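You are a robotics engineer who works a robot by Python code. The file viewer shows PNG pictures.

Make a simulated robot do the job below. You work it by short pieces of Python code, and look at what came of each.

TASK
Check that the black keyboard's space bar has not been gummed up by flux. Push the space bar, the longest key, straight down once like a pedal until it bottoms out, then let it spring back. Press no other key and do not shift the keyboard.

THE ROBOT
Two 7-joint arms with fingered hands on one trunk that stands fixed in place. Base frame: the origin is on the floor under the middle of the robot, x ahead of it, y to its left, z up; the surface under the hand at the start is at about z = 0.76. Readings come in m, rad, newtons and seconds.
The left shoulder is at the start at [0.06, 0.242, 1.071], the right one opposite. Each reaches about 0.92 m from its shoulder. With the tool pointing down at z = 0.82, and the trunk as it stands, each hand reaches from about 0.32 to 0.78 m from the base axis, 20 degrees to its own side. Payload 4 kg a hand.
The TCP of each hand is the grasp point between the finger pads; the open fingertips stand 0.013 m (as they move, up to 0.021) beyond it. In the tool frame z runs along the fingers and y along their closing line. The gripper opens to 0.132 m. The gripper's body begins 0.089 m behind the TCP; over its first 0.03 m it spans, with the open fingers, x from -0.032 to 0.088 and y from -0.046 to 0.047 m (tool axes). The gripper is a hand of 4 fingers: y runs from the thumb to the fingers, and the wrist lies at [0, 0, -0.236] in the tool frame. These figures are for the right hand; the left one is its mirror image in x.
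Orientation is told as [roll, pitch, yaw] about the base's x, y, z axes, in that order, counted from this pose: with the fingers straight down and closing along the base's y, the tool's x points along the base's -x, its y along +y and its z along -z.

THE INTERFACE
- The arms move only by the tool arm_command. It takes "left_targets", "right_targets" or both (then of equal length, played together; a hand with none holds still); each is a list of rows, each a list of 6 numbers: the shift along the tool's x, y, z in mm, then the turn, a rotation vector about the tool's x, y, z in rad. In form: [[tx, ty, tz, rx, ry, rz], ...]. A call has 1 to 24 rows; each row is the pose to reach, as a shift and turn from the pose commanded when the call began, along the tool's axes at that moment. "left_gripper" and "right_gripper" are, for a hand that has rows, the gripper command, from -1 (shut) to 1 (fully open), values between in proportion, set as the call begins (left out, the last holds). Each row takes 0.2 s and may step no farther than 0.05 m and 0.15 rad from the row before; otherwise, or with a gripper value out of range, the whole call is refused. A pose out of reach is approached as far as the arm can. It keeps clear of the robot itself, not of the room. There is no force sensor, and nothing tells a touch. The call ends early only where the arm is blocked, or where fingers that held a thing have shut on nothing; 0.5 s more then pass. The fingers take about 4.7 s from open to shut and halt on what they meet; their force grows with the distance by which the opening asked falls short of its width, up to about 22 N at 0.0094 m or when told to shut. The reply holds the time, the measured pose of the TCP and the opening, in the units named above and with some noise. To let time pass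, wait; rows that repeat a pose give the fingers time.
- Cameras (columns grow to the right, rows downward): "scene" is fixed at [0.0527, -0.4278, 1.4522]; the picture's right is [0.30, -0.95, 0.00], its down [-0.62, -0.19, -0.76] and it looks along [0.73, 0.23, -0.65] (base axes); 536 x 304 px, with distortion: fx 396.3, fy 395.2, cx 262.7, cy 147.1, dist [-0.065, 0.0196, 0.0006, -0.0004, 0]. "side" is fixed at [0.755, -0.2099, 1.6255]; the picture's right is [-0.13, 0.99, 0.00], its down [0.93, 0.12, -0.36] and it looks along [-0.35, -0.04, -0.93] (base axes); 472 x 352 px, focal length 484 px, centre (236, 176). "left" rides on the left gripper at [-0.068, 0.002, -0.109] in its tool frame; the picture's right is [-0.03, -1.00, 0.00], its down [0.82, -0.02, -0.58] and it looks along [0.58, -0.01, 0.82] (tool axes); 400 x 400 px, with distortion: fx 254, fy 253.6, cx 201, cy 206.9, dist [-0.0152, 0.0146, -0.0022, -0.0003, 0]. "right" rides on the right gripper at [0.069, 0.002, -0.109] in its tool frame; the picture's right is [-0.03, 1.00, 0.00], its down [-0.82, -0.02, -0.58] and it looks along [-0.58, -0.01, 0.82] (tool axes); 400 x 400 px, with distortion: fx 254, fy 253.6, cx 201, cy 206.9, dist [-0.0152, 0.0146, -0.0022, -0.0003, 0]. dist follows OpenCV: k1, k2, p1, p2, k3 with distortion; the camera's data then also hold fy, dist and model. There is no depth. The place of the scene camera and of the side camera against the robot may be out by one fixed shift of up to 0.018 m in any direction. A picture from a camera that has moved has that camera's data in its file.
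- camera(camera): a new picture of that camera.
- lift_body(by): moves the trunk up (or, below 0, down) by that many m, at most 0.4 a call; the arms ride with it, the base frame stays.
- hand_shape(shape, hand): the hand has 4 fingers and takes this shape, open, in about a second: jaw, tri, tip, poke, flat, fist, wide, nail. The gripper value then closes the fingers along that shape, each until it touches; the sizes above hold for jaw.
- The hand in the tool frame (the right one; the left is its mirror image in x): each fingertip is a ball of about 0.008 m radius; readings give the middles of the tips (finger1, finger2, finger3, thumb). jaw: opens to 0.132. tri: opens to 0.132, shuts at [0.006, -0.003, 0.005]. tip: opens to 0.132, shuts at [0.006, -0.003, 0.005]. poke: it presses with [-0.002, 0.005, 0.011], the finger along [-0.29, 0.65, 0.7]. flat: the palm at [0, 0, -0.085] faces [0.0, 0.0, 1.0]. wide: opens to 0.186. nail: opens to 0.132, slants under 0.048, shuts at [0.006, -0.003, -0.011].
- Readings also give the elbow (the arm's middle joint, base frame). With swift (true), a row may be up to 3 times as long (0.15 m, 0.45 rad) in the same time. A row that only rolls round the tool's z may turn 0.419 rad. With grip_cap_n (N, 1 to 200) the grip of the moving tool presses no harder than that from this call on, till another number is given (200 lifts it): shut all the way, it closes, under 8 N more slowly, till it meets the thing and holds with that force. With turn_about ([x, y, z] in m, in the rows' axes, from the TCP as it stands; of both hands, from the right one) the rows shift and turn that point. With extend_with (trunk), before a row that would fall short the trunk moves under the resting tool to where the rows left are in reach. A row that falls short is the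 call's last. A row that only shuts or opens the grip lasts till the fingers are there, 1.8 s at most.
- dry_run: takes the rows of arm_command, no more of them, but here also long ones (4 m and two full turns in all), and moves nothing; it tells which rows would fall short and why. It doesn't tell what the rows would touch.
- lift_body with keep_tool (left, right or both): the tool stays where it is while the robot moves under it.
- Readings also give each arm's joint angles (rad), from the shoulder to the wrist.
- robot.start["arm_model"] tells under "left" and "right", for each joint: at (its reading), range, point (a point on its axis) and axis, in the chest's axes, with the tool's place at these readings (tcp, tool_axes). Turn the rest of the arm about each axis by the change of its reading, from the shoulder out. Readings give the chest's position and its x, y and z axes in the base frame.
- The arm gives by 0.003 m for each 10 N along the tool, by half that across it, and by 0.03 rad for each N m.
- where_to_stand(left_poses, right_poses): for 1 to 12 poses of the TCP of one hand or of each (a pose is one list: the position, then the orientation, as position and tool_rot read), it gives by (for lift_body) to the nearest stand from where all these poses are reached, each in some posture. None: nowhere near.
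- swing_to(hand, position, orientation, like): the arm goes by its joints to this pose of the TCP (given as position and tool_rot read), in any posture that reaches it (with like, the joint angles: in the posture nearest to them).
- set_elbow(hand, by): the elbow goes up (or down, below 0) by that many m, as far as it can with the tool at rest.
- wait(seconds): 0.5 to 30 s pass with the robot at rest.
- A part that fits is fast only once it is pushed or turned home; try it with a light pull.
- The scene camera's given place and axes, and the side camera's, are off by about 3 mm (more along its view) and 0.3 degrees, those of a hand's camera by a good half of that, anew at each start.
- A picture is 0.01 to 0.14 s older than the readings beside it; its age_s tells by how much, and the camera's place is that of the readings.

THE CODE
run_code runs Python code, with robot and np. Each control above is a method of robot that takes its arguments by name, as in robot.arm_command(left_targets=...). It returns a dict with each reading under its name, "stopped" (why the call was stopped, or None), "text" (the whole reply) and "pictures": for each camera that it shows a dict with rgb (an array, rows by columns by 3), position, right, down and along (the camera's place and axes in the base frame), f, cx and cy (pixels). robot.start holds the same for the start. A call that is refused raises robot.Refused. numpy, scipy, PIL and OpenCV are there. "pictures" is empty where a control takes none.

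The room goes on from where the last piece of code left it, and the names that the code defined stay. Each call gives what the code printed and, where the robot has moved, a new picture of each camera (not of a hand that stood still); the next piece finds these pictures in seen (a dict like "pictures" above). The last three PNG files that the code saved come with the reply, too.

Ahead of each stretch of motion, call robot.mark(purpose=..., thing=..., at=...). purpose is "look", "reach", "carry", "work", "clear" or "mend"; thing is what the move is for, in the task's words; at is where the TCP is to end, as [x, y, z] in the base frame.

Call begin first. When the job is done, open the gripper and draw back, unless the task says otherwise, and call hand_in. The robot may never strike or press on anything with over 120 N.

Request:
begin()

```text
The code runs in /workdir/runs/start0.
t: 0.0
left_position: [0.5526, -0.0318, 1.072]
left_tool_rot: [0.002, 0.001, 0.0]
left_width: 0.132
left_shape: jaw
left_fingertips: [[-0.018, 0.0737, 0.0052], [0.0186, 0.0735, 0.0043], [0.0177, -0.0737, 0.005], [-0.0181, -0.0741, 0.0056]]
left_joint angles: [1.979, 0.026, -1.21, 1.101, -1.497, 2.009, -0.433]
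left_elbow: [0.4008, 0.2224, 1.1721]
right_position: [0.4057, -0.4915, 1.0495]
right_tool_rot: [0.001, -0.001, 0.0]
right_width: 0.1319
right_shape: jaw
right_fingertips: [[0.0179, 0.0747, 0.0054], [-0.0182, 0.0742, 0.005], [-0.0178, -0.0747, 0.0053], [0.0179, -0.0743, 0.0045]]
right_joint angles: [2.66, 1.374, -2.004, 1.773, -1.293, 2.011, 1.995]
right_elbow: [0.1287, -0.5867, 1.1402]
trunk travel left (down, up): [-0.3, 0.456]
chest position: [0.0412, -0.0003, 1.0726]
chest axes: [[0.9879, 0.0, -0.1548], [0.0, 1.0, 0.0001], [0.1548, -0.0001, 0.9879]]
at 0 s; pictures: scene, right, left, side
```

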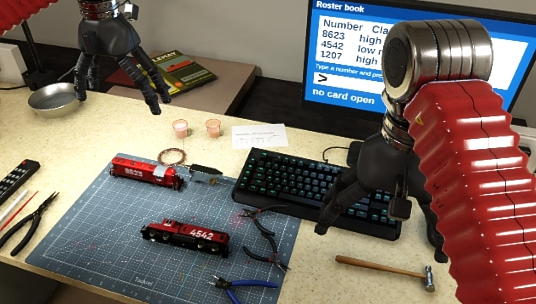

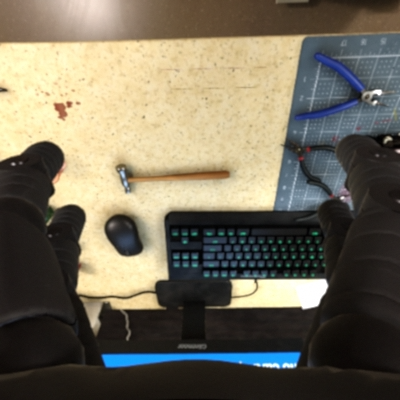

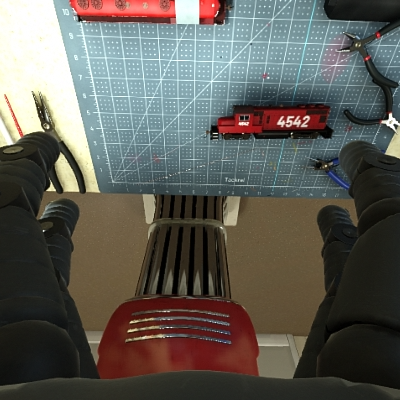

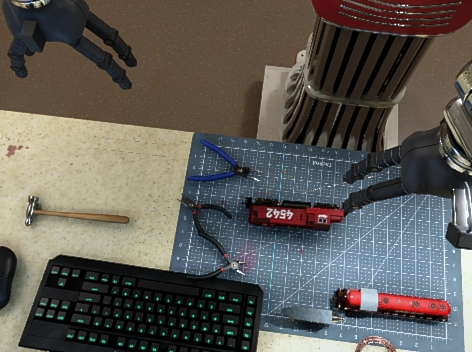

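```python
import cv2, json
from PIL import Image
S=robot.start
print(S.keys())
P0=S['pictures']
for k,p in P0.items():
    print(k,{a:(b if a!='rgb' else b.shape) for a,b in p.items()})
def crop(p,box,s,name,gam=1.0):
    im=p['rgb'] if isinstance(p,dict) else p
    x0,y0,x1,y1=box
    c=im[y0:y1,x0:x1].astype(np.float32)/255
    c=(np.clip(c,0,1)**gam*255).astype(np.uint8)
    c=cv2.resize(c,None,fx=s,fy=s,interpolation=cv2.INTER_CUBIC)
    Image.fromarray(c).save(name)
crop(P0['side'],(10,240,280,352),5,'a.png',0.55)
crop(P0['right'],(155,195,345,295),7,'b.png',0.55)
crop(P0['scene'],(220,135,420,250),6,'c.png',0.55)
print(S['arm_model'])
```

```text
dict_keys(['stopped', 'text', 't', 'left_position', 'left_tool_rot', 'left_width', 'left_shape', 'left_fingertips', 'left_joint angles', 'left_elbow', 'right_position', 'right_tool_rot', 'right_width', 'right_shape', 'right_fingertips', 'right_joint angles', 'right_elbow', 'trunk travel left (down, up)', 'chest position', 'chest axes', 'pictures', 'arm_model'])
scene {'position': array([ 0.0527, -0.4278,  1.4522]), 'right': array([ 0.2984, -0.9545,  0.    ]), 'down': array([-0.6202, -0.1939, -0.7601]), 'along': array([ 0.7255,  0.2268, -0.6498]), 'f': 396.3, 'cx': 262.7, 'cy': 147.1, 'fy': 395.2, 'dist': array([-0.065 ,  0.0196,  0.0006, -0.0004,  0.    ]), 'model': 'radial', 'age_s': 0.087, 'rgb': (304, 536, 3)}
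right {'position': array([ 0.3365, -0.4891,  1.1591]), 'right': array([2.690e-02, 9.997e-01, 4.000e-04]), 'down': array([ 0.8162, -0.0222,  0.5773]), 'along': array([ 0.5771, -0.0153, -0.8165]), 'f': 254.0, 'cx': 201.0, 'cy': 206.9, 'fy': 253.6, 'dist': array([-0.0152,  0.0146, -0.0022, -0.0003,  0.    ]), 'model': 'radial', 'age_s': 0.055, 'rgb': (400, 400, 3)}
left {'position': array([ 0.6209, -0.029 ,  1.1822]), 'right': array([ 0.0258, -0.9997,  0.001 ]), 'down': array([-0.8153, -0.0205,  0.5787]), 'along': array([-0.5785, -0.0158, -0.8156]), 'f': 254.0, 'cx': 201.0, 'cy': 206.9, 'fy': 253.6, 'dist': array([-0.0152,  0.0146, -0.0022, -0.0003,  0.    ]), 'model': 'radial', 'age_s': 0.041, 'rgb': (400, 400, 3)}
side {'position': array([ 0.755 , -0.2099,  1.6255]), 'right': array([-0.1258,  0.9921,  0.    ]), 'down': array([ 0.9269,  0.1175, -0.3565]), 'along': array([-0.3536, -0.0448, -0.9343]), 'f': 483.6, 'cx': 236.0, 'cy': 176.0, 'age_s': 0.096, 'rgb': (352, 472, 3)}
{'left': {'at': [1.97833, 0.0267, -1.20969, 1.102, -1.49802, 2.00852, -0.43284], 'range': [[-1.15192, 2.96706], [-0.40143, 2.56563], [-2.56563, 2.56563], [0.03491, 2.51327], [-2.86234, 2.86234], [-2.00713, 2.00713], [-3.00197, 3.00197]], 'point': [[0.0188, 0.1705, 0.0014], [0.0188, 0.2425, 0.0014], [0.1161, 0.2453, 0.0435], [0.3395, 0.2231, 0.1521], [0.3988, 0.151, 0.2082], [0.4675, -0.0315, 0.3142], [0.476, -0.0315, 0.2599]], 'axis': [[0.0, -1.0, 0.0001], [-0.3972, 0.0001, 0.9177], [-0.9174, -0.0267, -0.3971], [0.3803, -0.3532, -0.8548], [-0.3097, 0.8222, -0.4775], [0.8968, 0.4195, 0.1405], [-0.1548, 0.0, 0.988]], 'slides': [False, False, False, False, False, False, False], 'tcp': [0.5041, -0.0315, 0.0807], 'tool_axes': [[-0.988, 0.0, -0.1548], [0.0, 1.0, 0.0], [0.1548, 0.0, -0.988]]}, 'right': {'at':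 [2.65971, 1.37427, -2.00329, 1.77395, -1.29311, 2.01079, 1.99404], 'range': [[-1.15192, 2.96706], [-0.40143, 2.56563], [-2.56563, 2.56563], [0.03491, 2.51327], [-2.86234, 2.86234], [-2.00713, 2.00713], [-3.00197, 3.00197]], 'point': [[0.0188, -0.1704, 0.0014], [0.0188, -0.2423, 0.0014], [0.0283, -0.3464, 0.0198], [0.0749, -0.5837, 0.081], [0.1607, -0.5734, 0.1472], [0.327, -0.4909, 0.2689], [0.3355, -0.4909, 0.2146]], 'axis': [[0.0, -1.0, 0.0001], [0.8866, 0.0, -0.4626], [0.0903, -0.9808, 0.1731], [-0.6148, 0.0819, 0.7844], [0.7492, 0.3714, 0.5484], [-0.4056, 0.9119, -0.0635], [0.1547, 0.0, -0.988]], 'slides': [False, False, False, False, False, False, False], 'tcp': [0.3636, -0.4909, 0.0354], 'tool_axes': [[-0.988, 0.0002, -0.1547], [0.0002, 1.0, 0.0], [0.1547, 0.0, -0.988]]}}
at 0 s; pictures: a.png, b.png, c.png
```

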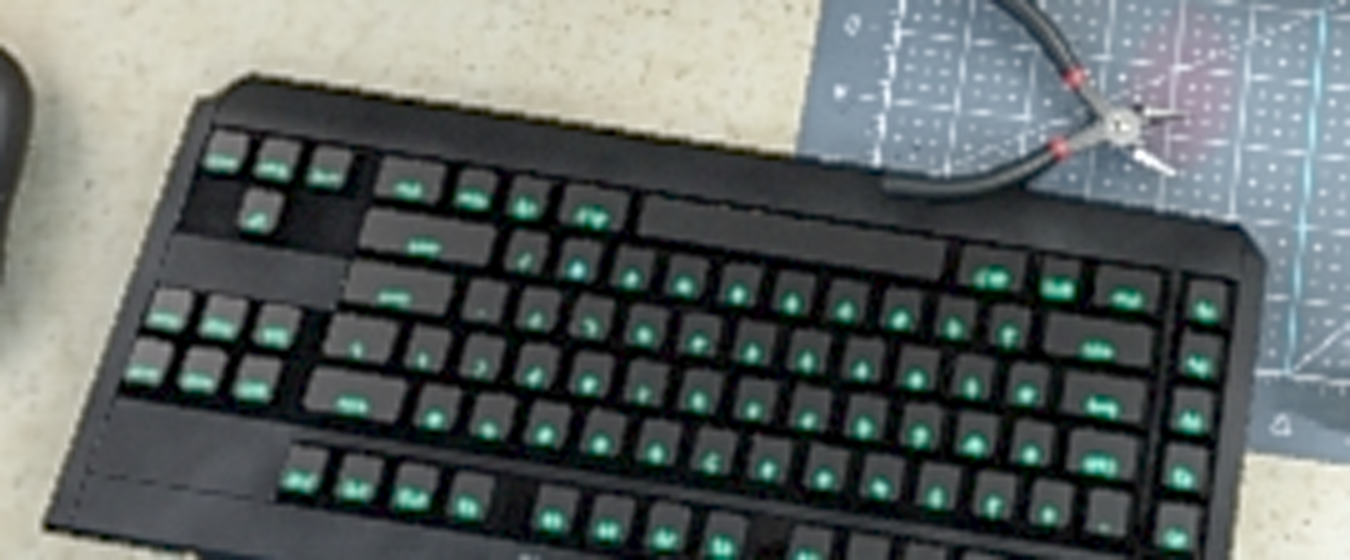

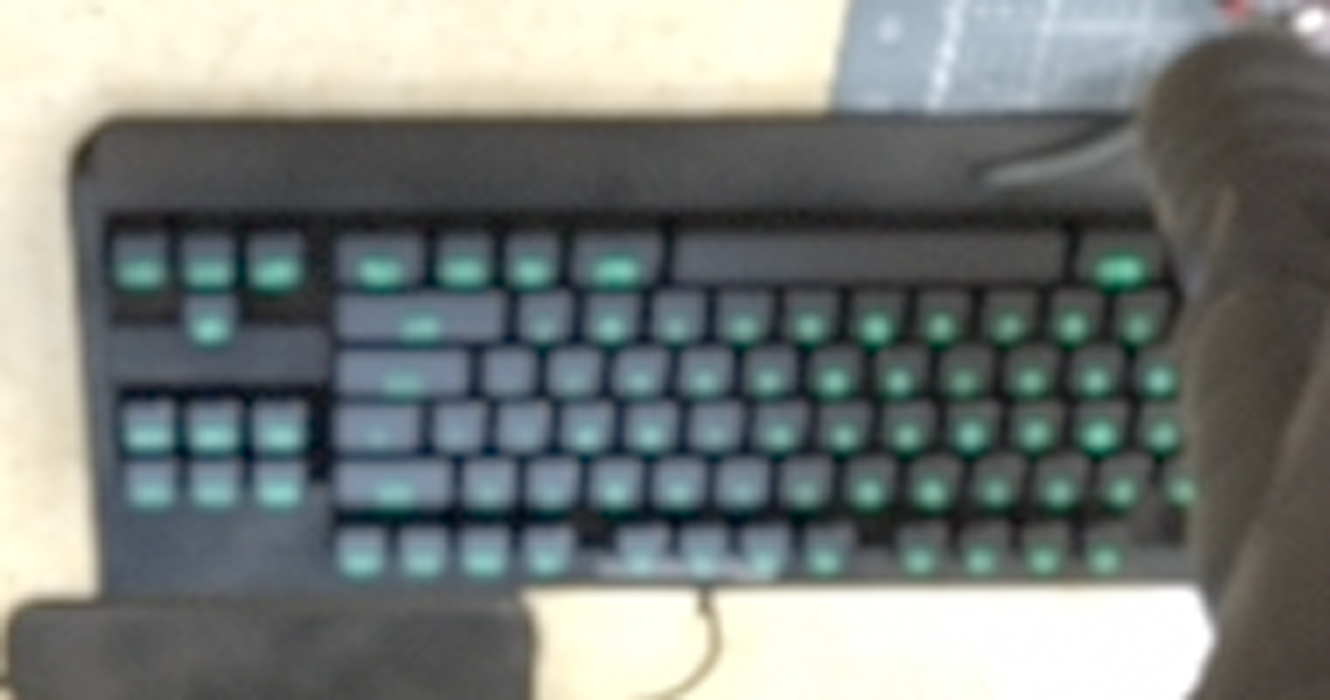

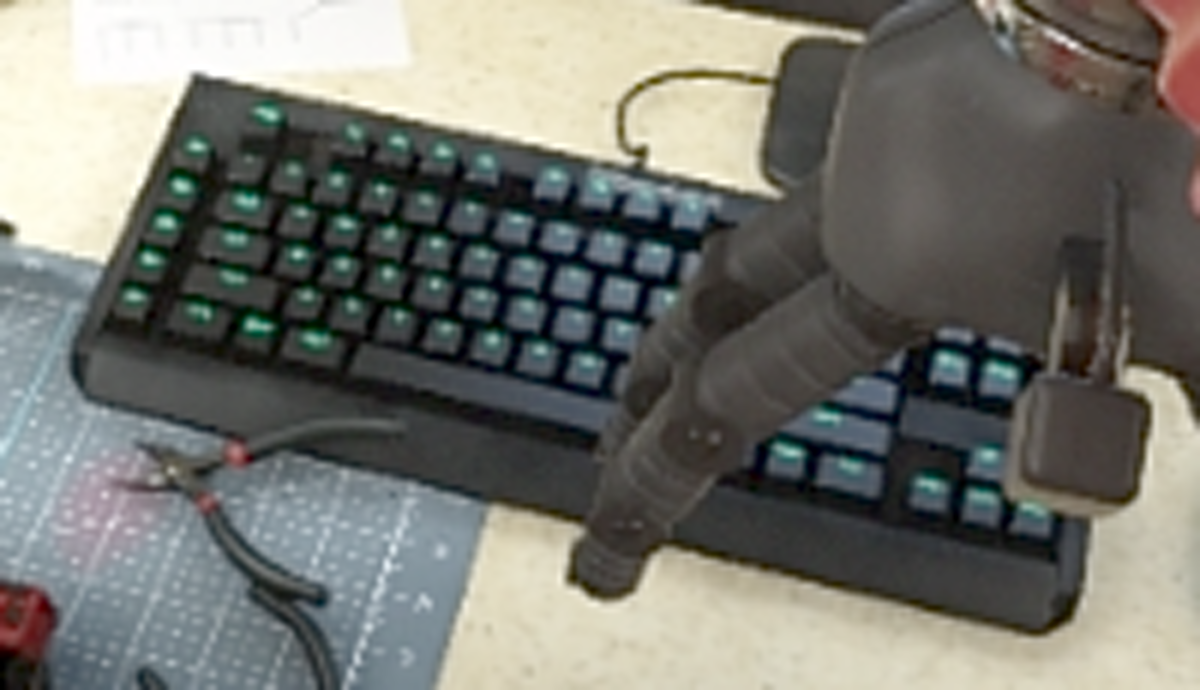

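```python
from scipy.spatial.transform import Rotation as Rot
from scipy.optimize import least_squares
def avg(cam,n=8):
    ps=[robot.camera(camera=cam)['pictures'][cam] for _ in range(n)]
    p=dict(ps[-1]); p['rgb']=np.mean([q['rgb'].astype(np.float32) for q in ps],0)
    for k in ['position','right','down','along']:
        p[k]=np.mean([q[k] for q in ps],0)
    return p
def KD(p):
    K=np.array([[p['f'],0,p['cx']],[0,p.get('fy',p['f']),p['cy']],[0,0,1.]])
    return K,np.array(p.get('dist',np.zeros(5)),float)
def Rc(p): return np.array([p['right'],p['down'],p['along']],float)
def ray(p,uv):
    K,D=KD(p)
    n=cv2.undistortPoints(np.array([[uv]],float),K,D)[0,0]
    d=Rc(p).T@np.array([n[0],n[1],1]); return np.array(p['position']),d/np.linalg.norm(d)
def onz(p,uv,z):
    o,d=ray(p,uv); return o+d*(z-o[2])/d[2]
def proj(p,X):
    K,D=KD(p); X=np.atleast_2d(np.array(X,float))
    c=(X-p['position'])@Rc(p).T
    return cv2.projectPoints(c,np.zeros(3),np.zeros(3),K,D)[0][:,0]
def tri(obs):
    A=np.zeros((3,3));b=np.zeros(3)
    for p,uv in obs:
        o,d=ray(p,uv);M=np.eye(3)-np.outer(d,d);A+=M;b+=M@o
    X=np.linalg.solve(A,b)
    return X,[np.round(proj(p,X)[0]-uv,1) for p,uv in obs]
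A0={c:avg(c) for c in ['side','right','scene']}
crop(A0['side'],(110,260,230,320),11,'a.png',0.55)
crop(A0['right'],(230,205,330,265),13,'b.png',0.55)
crop(A0['scene'],(250,170,350,230),13,'c.png',0.55)
def uv(x,y,x0,y0,s): return np.array([x0+(x+.5)/s-.5,y0+(y+.5)/s-.5])
sd=lambda x,y:(A0['side'],uv(x,y,10,240,5))
rt=lambda x,y:(A0['right'],uv(x,y,155,195,7))
sc=lambda x,y:(A0['scene'],uv(x,y,220,135,6))
np.set_printoptions(precision=4,suppress=True)
print('lalt',tri([sd(990,275),rt(1120,269),sc(316,341)]))
print('lalt',tri([sd(990,275),rt(1120,269)]))
print('lalt',tri([sd(990,275),sc(316,341)]))
print('ralt',tri([sd(591,215),rt(616,269)]))
print('rctrl',tri([sd(408,188),rt(380,271),sc(851,465)]))
print('rctrl',tri([sd(408,188),rt(380,271)]))
print('rctrl',tri([sd(408,188),sc(851,465)]))
print('space R',tri([sd(640,216),rt(675,256)]))
print('space L',tri([sd(943,260),rt(1065,254)]))
```

```text
lalt (array([ 0.6597, -0.2704,  0.7866]), [array([0.1, 1.5]), array([ 4.4, -3.5]), array([ 3.9, -1.3])])
lalt (array([ 0.6609, -0.2751,  0.7916]), [array([-3. ,  1.5]), array([ 2.8, -1.2])])
lalt (array([ 0.6559, -0.2668,  0.7851]), [array([ 2.6, -0.4]), array([ 1.9, -0.1])])
ralt (array([ 0.6572, -0.4134,  0.7912]), [array([-3.2,  0.8]), array([ 2.5, -1.2])])
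rctrl (array([ 0.6548, -0.4739,  0.7889]), [array([-0.6,  0.5]), array([ 4.5, -2.5]), array([ 4. , -0.9])])
rctrl (array([ 0.6557, -0.4776,  0.7916]), [array([-3.3,  0.5]), array([ 2.6, -1.2])])
rctrl (array([ 0.6529, -0.4696,  0.7872]), [array([ 2.3, -0.1]), array([ 1.8, -0.2])])
space R (array([ 0.6552, -0.3971,  0.7886]), [array([-3.1,  0.9]), array([ 2.5, -1.2])])
space L (array([ 0.6572, -0.2911,  0.7896]), [array([-2.5,  1.2]), array([ 2.3, -1. ])])
at 0 s; pictures: a.png, b.png, c.png
```

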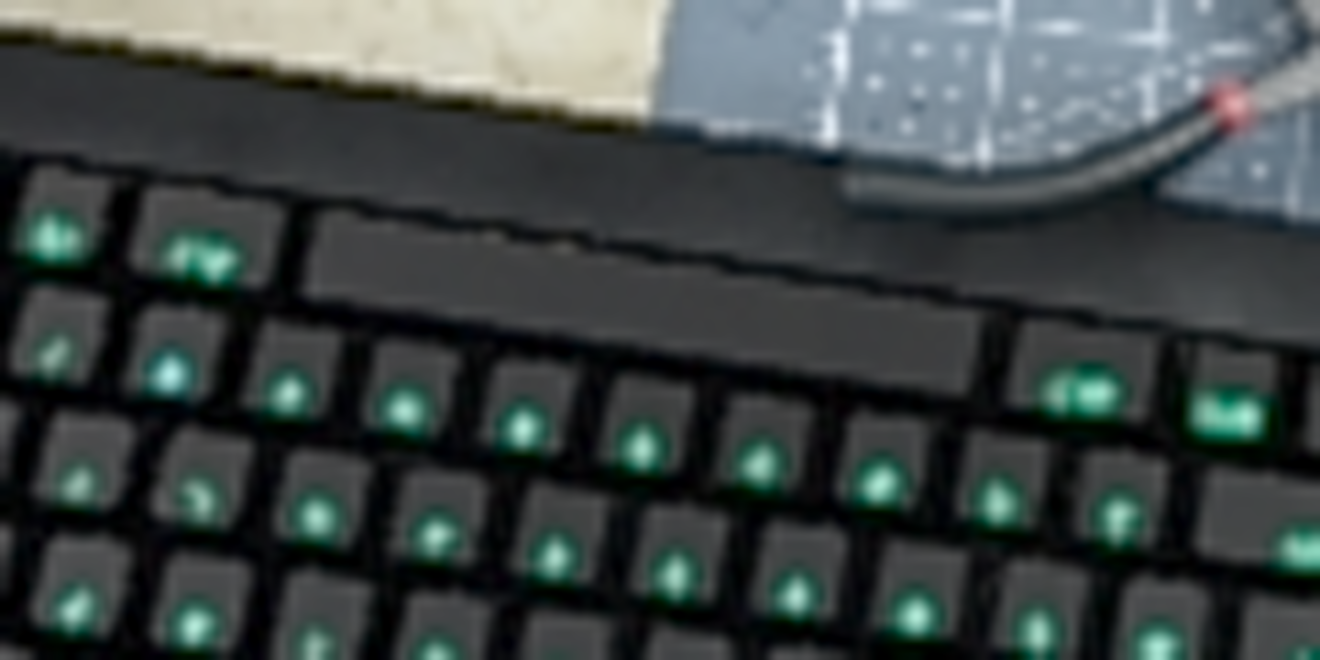

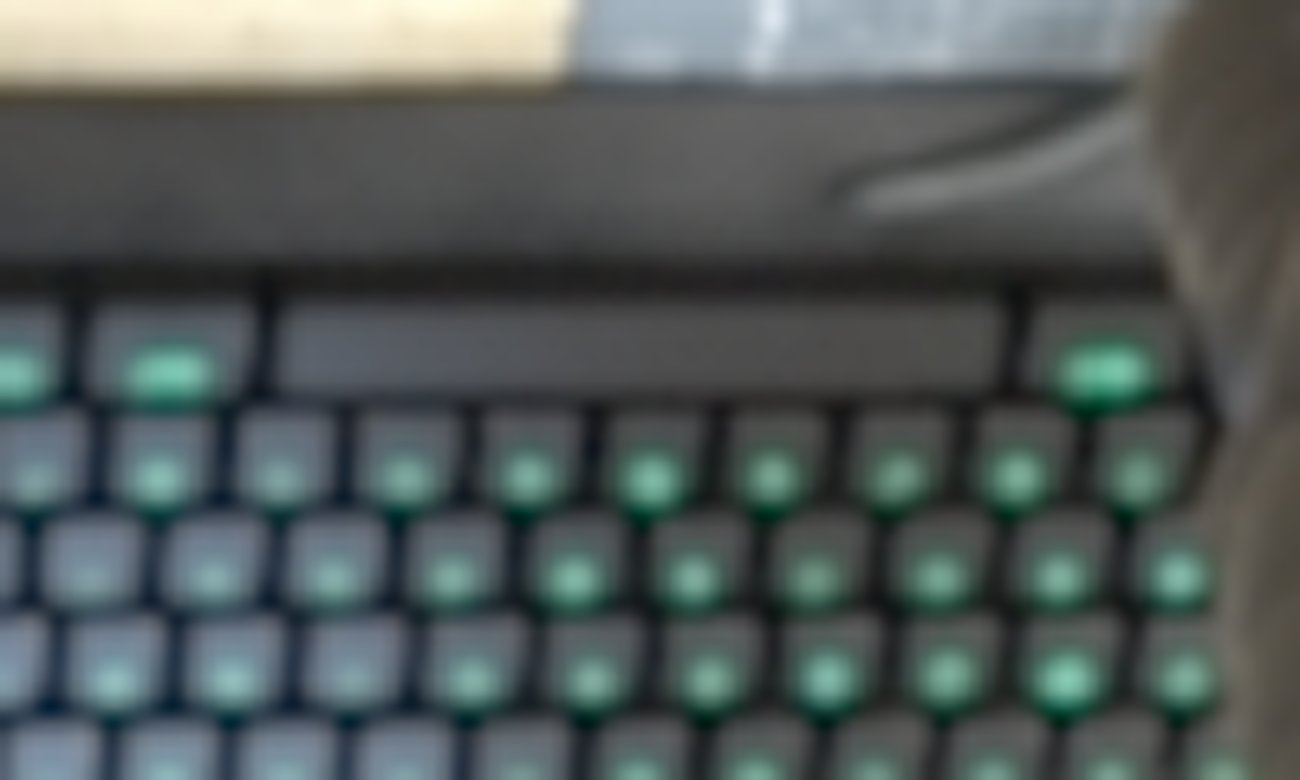

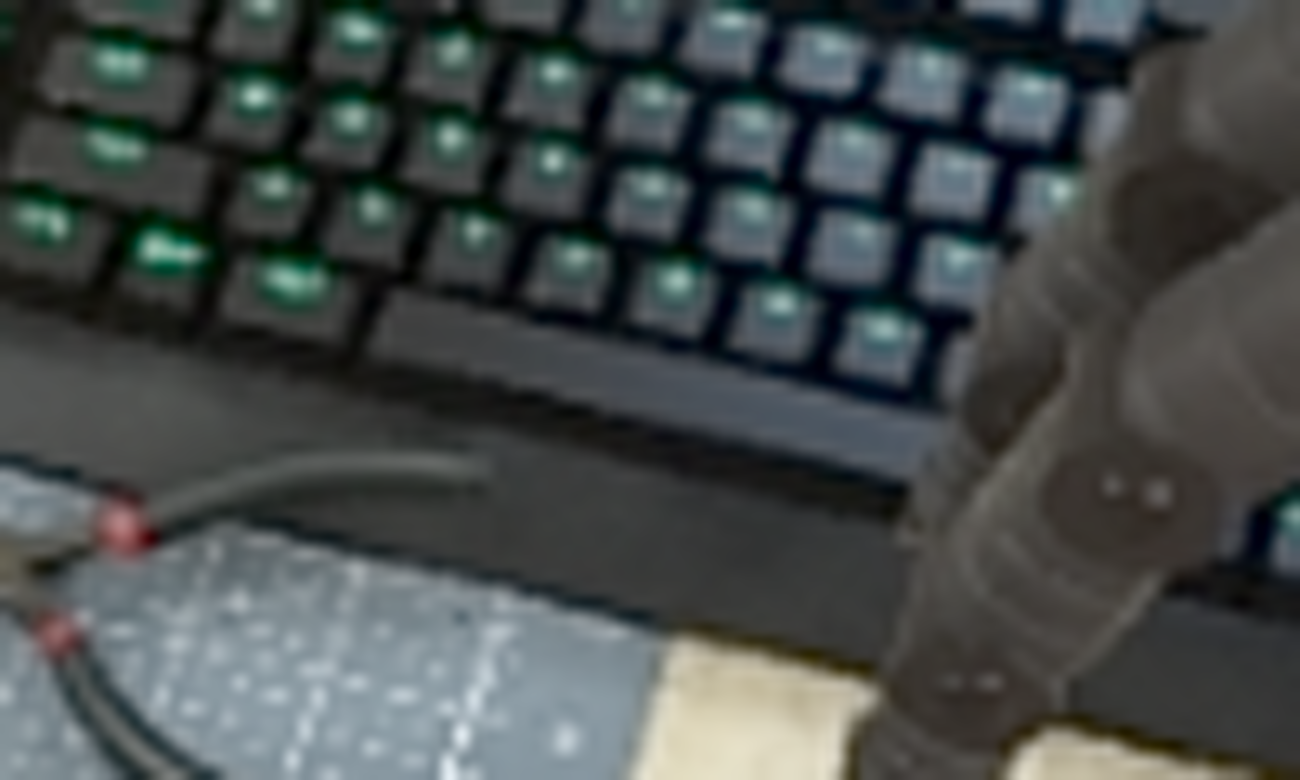

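```python
robot.mark(purpose="reach",thing="space bar",at=[0.655,-0.35,0.81])
r=robot.hand_shape(shape="poke",hand="right")
print(r['text'])
A1={c:avg(c) for c in ['side','right','scene']}
crop(A1['side'],(0,0,160,120),7,'a.png',0.55)
crop(A1['right'],(0,0,400,400),3,'b.png',0.55)
crop(A1['scene'],(300,110,480,290),6,'c.png',0.55)
```

```text
t: 1.6
left_position: [0.5525, -0.0316, 1.0718]
left_tool_rot: [0.002, 0.001, 0.0]
left_width: 0.132
left_shape: jaw
left_fingertips: [[-0.018, 0.0737, 0.0052], [0.0186, 0.0735, 0.0043], [0.0177, -0.0737, 0.005], [-0.0181, -0.0741, 0.0056]]
left_joint angles: [1.977, 0.028, -1.21, 1.103, -1.497, 2.009, -0.433]
left_elbow: [0.4008, 0.2224, 1.1721]
right_position: [0.4055, -0.4912, 1.0496]
right_tool_rot: [0.001, -0.001, 0.0]
right_width: 0.0
right_shape: poke
right_fingertips: [[0.0181, 0.0115, -0.0283], [-0.018, 0.0092, -0.0306], [-0.0179, -0.0083, -0.0302], [0.0003, -0.0011, 0.0042]]
right_joint angles: [2.66, 1.374, -2.002, 1.773, -1.292, 2.012, 1.995]
right_elbow: [0.1287, -0.5867, 1.1402]
trunk travel left (down, up): [-0.3, 0.456]
chest position: [0.0412, -0.0003, 1.0726]
chest axes: [[0.9879, 0.0, -0.1548], [0.0, 1.0, 0.0001], [0.1548, -0.0001, 0.9879]]
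at 2 s; pictures: scene, right, side, a.png, b.png, c.png
```

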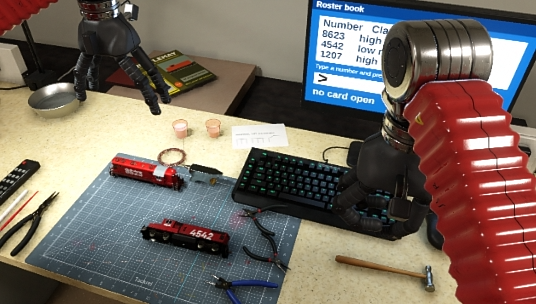

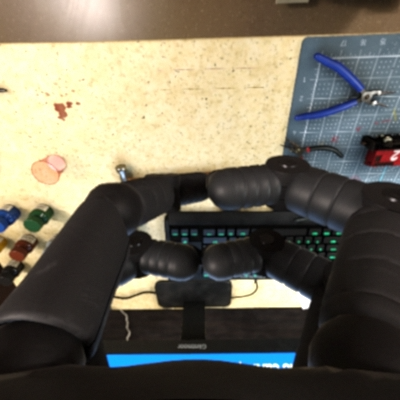

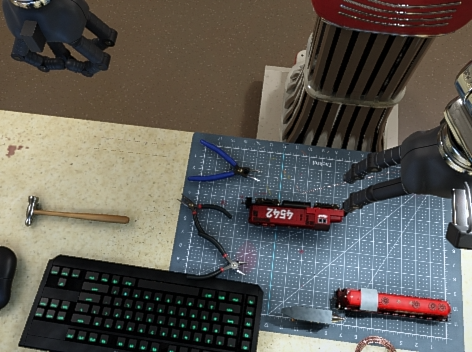

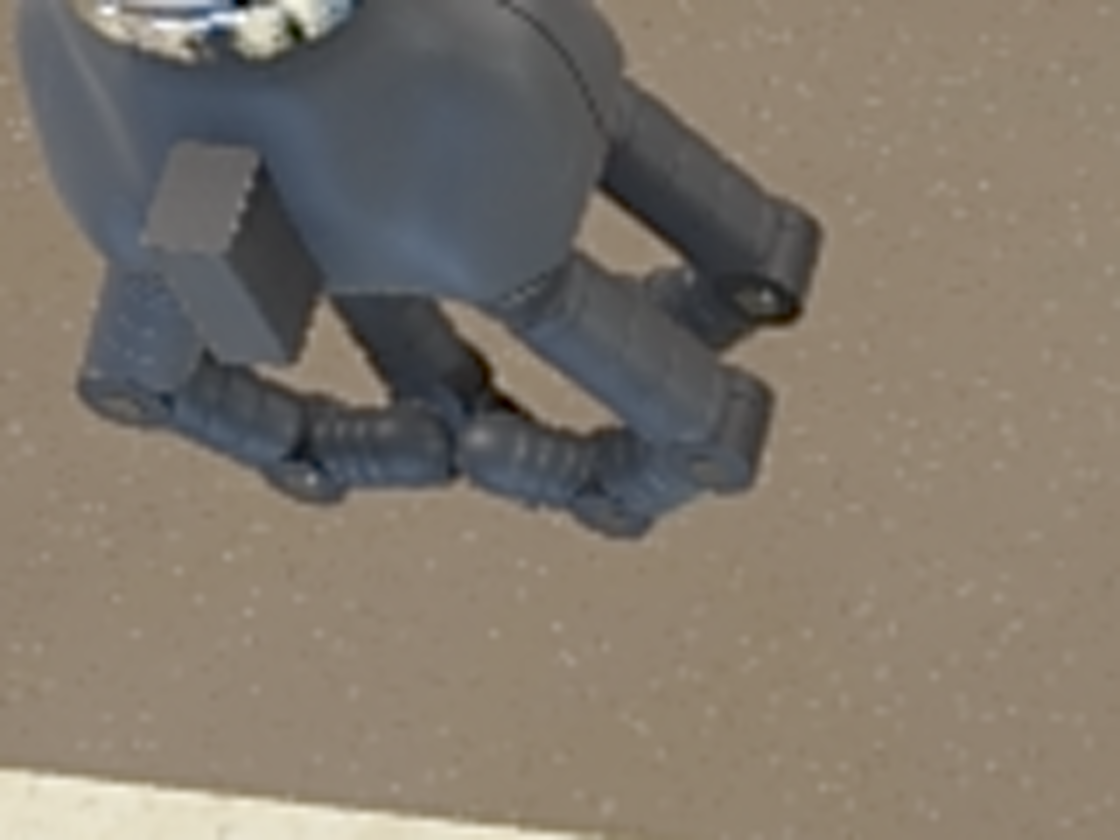

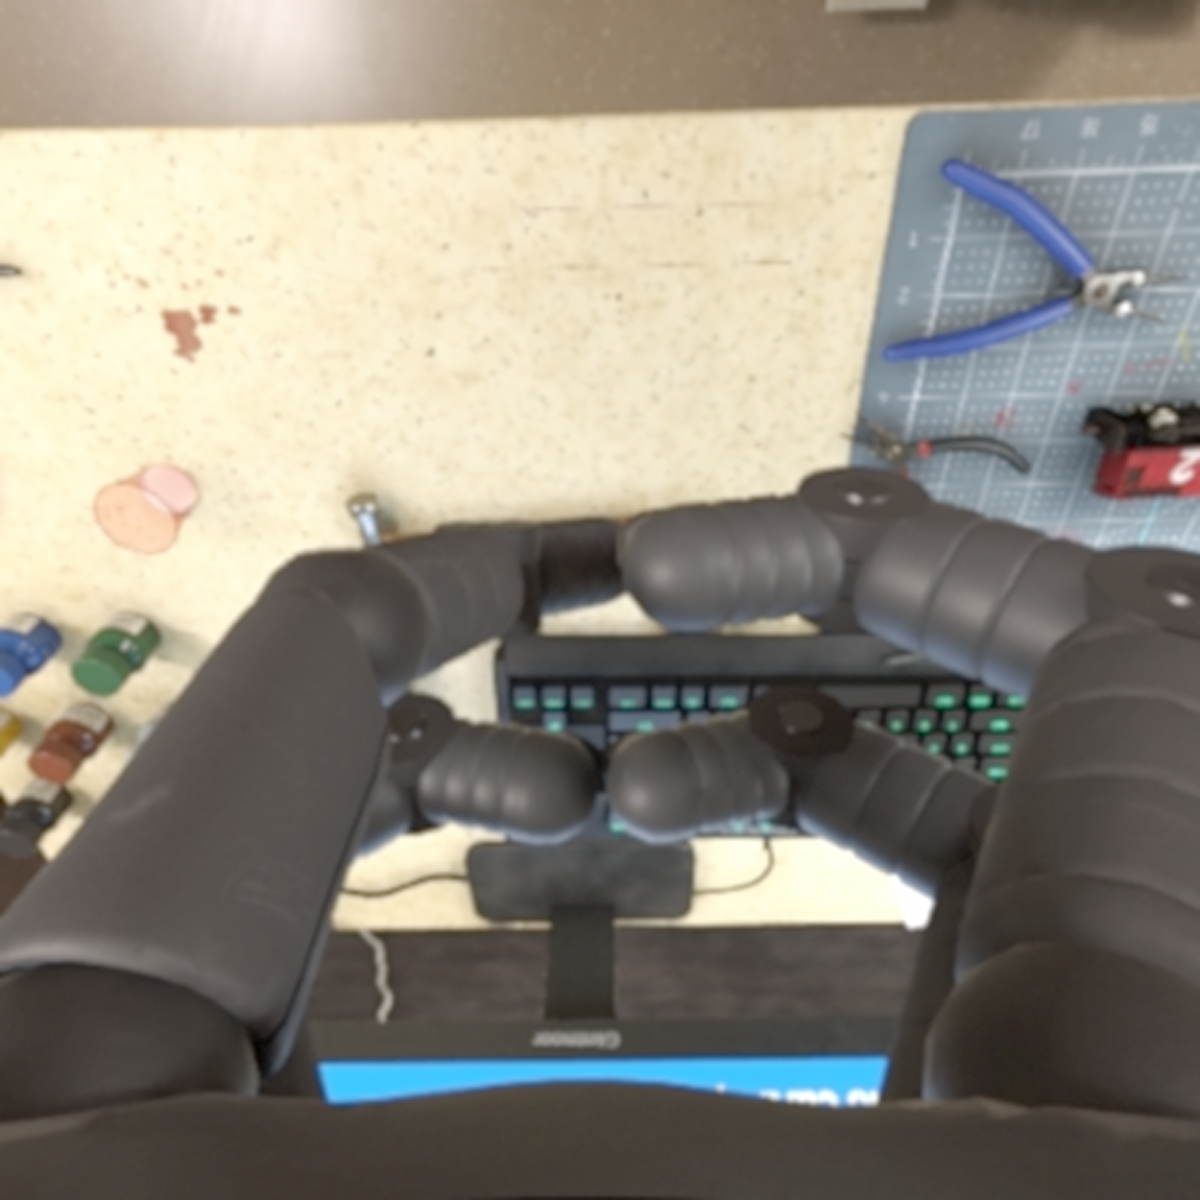

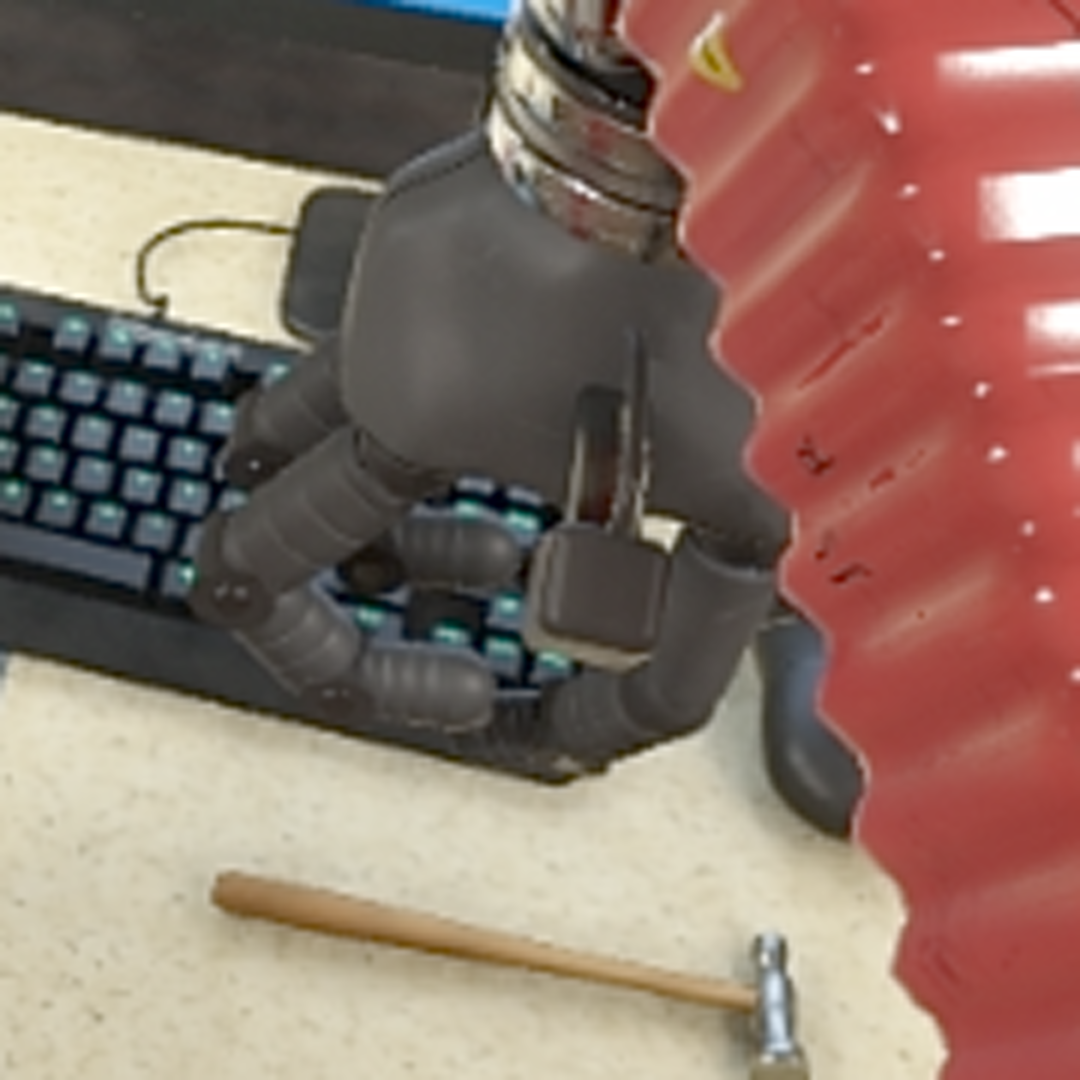

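```python
R0=np.diag([-1.,1,-1])
def Rof(rpy): return Rot.from_euler('xyz',rpy).as_matrix()@R0
Rt=Rof(r['right_tool_rot']); pt=np.array(r['right_position'])
for n,(u,v),x in [('f1',(865,495),0.028),('f2',(800,720),-0.008),('f3',(410,730),-0.008)]:
    o,d=ray(A1['right'],uv(u,v,0,0,3)); o=Rt.T@(o-pt); d=Rt.T@d
    print(n,o+d*(x-o[0])/d[0])
print('tips px',proj(A1['right'],[pt+Rt@np.array(t) for t in r['right_fingertips']])*3)
print('pliers tip',tri([(A0['side'],uv(850,185,110,260,11)),(A0['right'],uv(850,195,230,205,13)),(A0['scene'],uv(485,470,250,170,13))]))
print('pliers tip',tri([(A0['side'],uv(850,185,110,260,11)),(A0['scene'],uv(485,470,250,170,13))]))
print('pliers red',tri([(A0['side'],uv(1232,105,110,260,11)),(A0['scene'],uv(125,527,250,170,13))]))
print('monitor base',onz(A0['right'],(195,283),0.77),onz(A0['right'],(195,305),0.77))
for z in (0.85,0.9,0.95): print(onz(A0['right'],(195,353),z),onz(A0['scene'],(305,99),z),onz(A0['scene'],(380,112),z))
def rows_to(p0,Ra,wps):
    return [list(np.r_[Ra.T@(p-p0)*1000,Rot.from_matrix(Ra.T@Rb).as_rotvec()]) for p,Rb in wps]
Rg=Rof([0,-np.radians(7),0])
print(robot.dry_run(right_targets=rows_to(pt,Rt,[(np.array([0.652,-0.352,0.865]),Rg),(np.array([0.652,-0.352,0.79]),Rg)]))['text'])
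```

```text
f1 [ 0.028   0.0326 -0.0263]
f2 [-0.008   0.0291 -0.0267]
f3 [-0.008  -0.0284 -0.0272]
tips px [[686.5486 576.9612]
 [663.8041 788.6641]
 [548.0163 788.3351]
 [593.8085 566.8756]]
pliers tip (array([ 0.6327, -0.3116,  0.7792]), [array([-0.1,  1.4]), array([ 4.2, -2.9]), array([ 3.6, -0.9])])
pliers tip (array([ 0.6293, -0.308 ,  0.7789]), [array([ 2.2, -0.3]), array([ 1.7, -0.1])])
pliers red (array([ 0.6072, -0.2504,  0.7683]), [array([ 2.3, -0.4]), array([ 1.8, -0. ])])
monitor base [ 0.8343 -0.5167  0.77  ] [ 0.9237 -0.5204  0.77  ]
[ 1.0107 -0.5224  0.85  ] [ 0.9532 -0.2674  0.85  ] [ 0.9531 -0.4695  0.85  ]
[ 0.9016 -0.517   0.9   ] [ 0.8784 -0.2807  0.9   ] [ 0.8783 -0.466   0.9   ]
[ 0.7926 -0.5116  0.95  ] [ 0.8037 -0.2941  0.95  ] [ 0.8036 -0.4625  0.95  ]
every row is in reach
right fingertips at the last pose, as now bent (base frame): [[0.631, -0.34, 0.817], [0.666, -0.343, 0.823], [0.666, -0.361, 0.823], [0.651, -0.353, 0.787]]
at 2 s; pictures: scene, side
```

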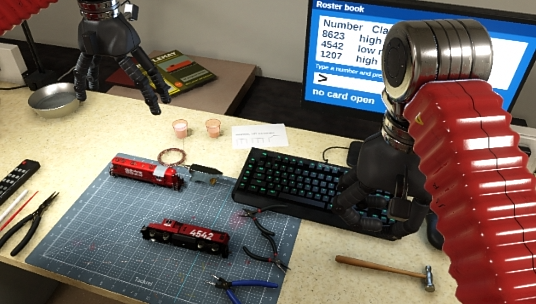

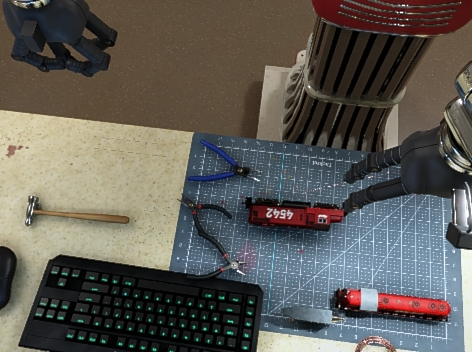

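```python
from scipy.spatial.transform import Slerp
cmdp=np.array([0.4056,-0.4913,1.0496]); cmdR=Rof([0,0,0])
goal=np.array([0.652,-0.347,0.852])
n=12
sl=Slerp([0,1],Rot.from_matrix([cmdR,Rg]))
ctrl=np.array([0.63,-0.36,0.97])
w=[]
for i in range(1,n+1):
    t=i/n; s=3*t*t-2*t**3
    w.append(((1-s)**2*cmdp+2*s*(1-s)*ctrl+s*s*goal,sl(s).as_matrix()))
rows=rows_to(cmdp,cmdR,w)
st=np.linalg.norm(np.diff(np.vstack([np.zeros(6),rows])[:,:3],axis=0),axis=1);print(st)
if st.max()>49:
    n=14;w=[]
    for i in range(1,n+1):
        t=i/n; s=3*t*t-2*t**3
        w.append(((1-s)**2*cmdp+2*s*(1-s)*ctrl+s*s*goal,sl(s).as_matrix()))
    rows=rows_to(cmdp,cmdR,w)
robot.mark(purpose="reach",thing="space bar",at=list(goal))
r=robot.arm_command(right_targets=rows)
cmdp=goal.copy();cmdR=Rg.copy()
print(r['text'])
A2={c:avg(c) for c in ['side','right','scene']}
crop(A2['side'],(0,170,280,352),4,'a.png',0.55)
crop(A2['right'],(0,0,400,400),3,'b.png',0.6)
crop(A2['scene'],(220,115,420,250),6,'c.png',0.55)
```

```text
[10.6175 28.5012 40.7066 47.1199 48.391  45.6957 40.4618 34.042  27.3464
 20.568  13.2525  4.7567]
t: 5.1
left_position: [0.5524, -0.0317, 1.0719]
left_tool_rot: [0.002, 0.001, 0.0]
left_width: 0.132
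left_shape: jaw
left_fingertips: [[-0.018, 0.0737, 0.0052], [0.0186, 0.0735, 0.0043], [0.0177, -0.0737, 0.005], [-0.0181, -0.0741, 0.0056]]
left_joint angles: [1.977, 0.028, -1.21, 1.105, -1.497, 2.009, -0.431]
left_elbow: [0.4008, 0.2224, 1.1721]
right_position: [0.6522, -0.3469, 0.8537]
right_tool_rot: [-0.003, -0.122, 0.0]
right_width: 0.0
right_shape: poke
right_fingertips: [[0.0187, 0.0106, -0.0338], [-0.0178, 0.0116, -0.0332], [-0.0176, -0.0118, -0.0337], [0.0, 0.0002, 0.0052]]
right_joint angles: [2.042, 0.773, -2.051, 1.337, -1.349, 1.278, 2.068]
right_elbow: [0.3235, -0.4701, 1.1435]
right joints allow a turn about the tool's z of: [0.873, -5.061]
trunk travel left (down, up): [-0.3, 0.456]
chest position: [0.0412, -0.0003, 1.073]
chest axes: [[0.988, 0.0, -0.1545], [0.0, 1.0, 0.0001], [0.1545, -0.0001, 0.988]]
at 5 s; pictures: scene, right, side, a.png, b.png, c.png
```

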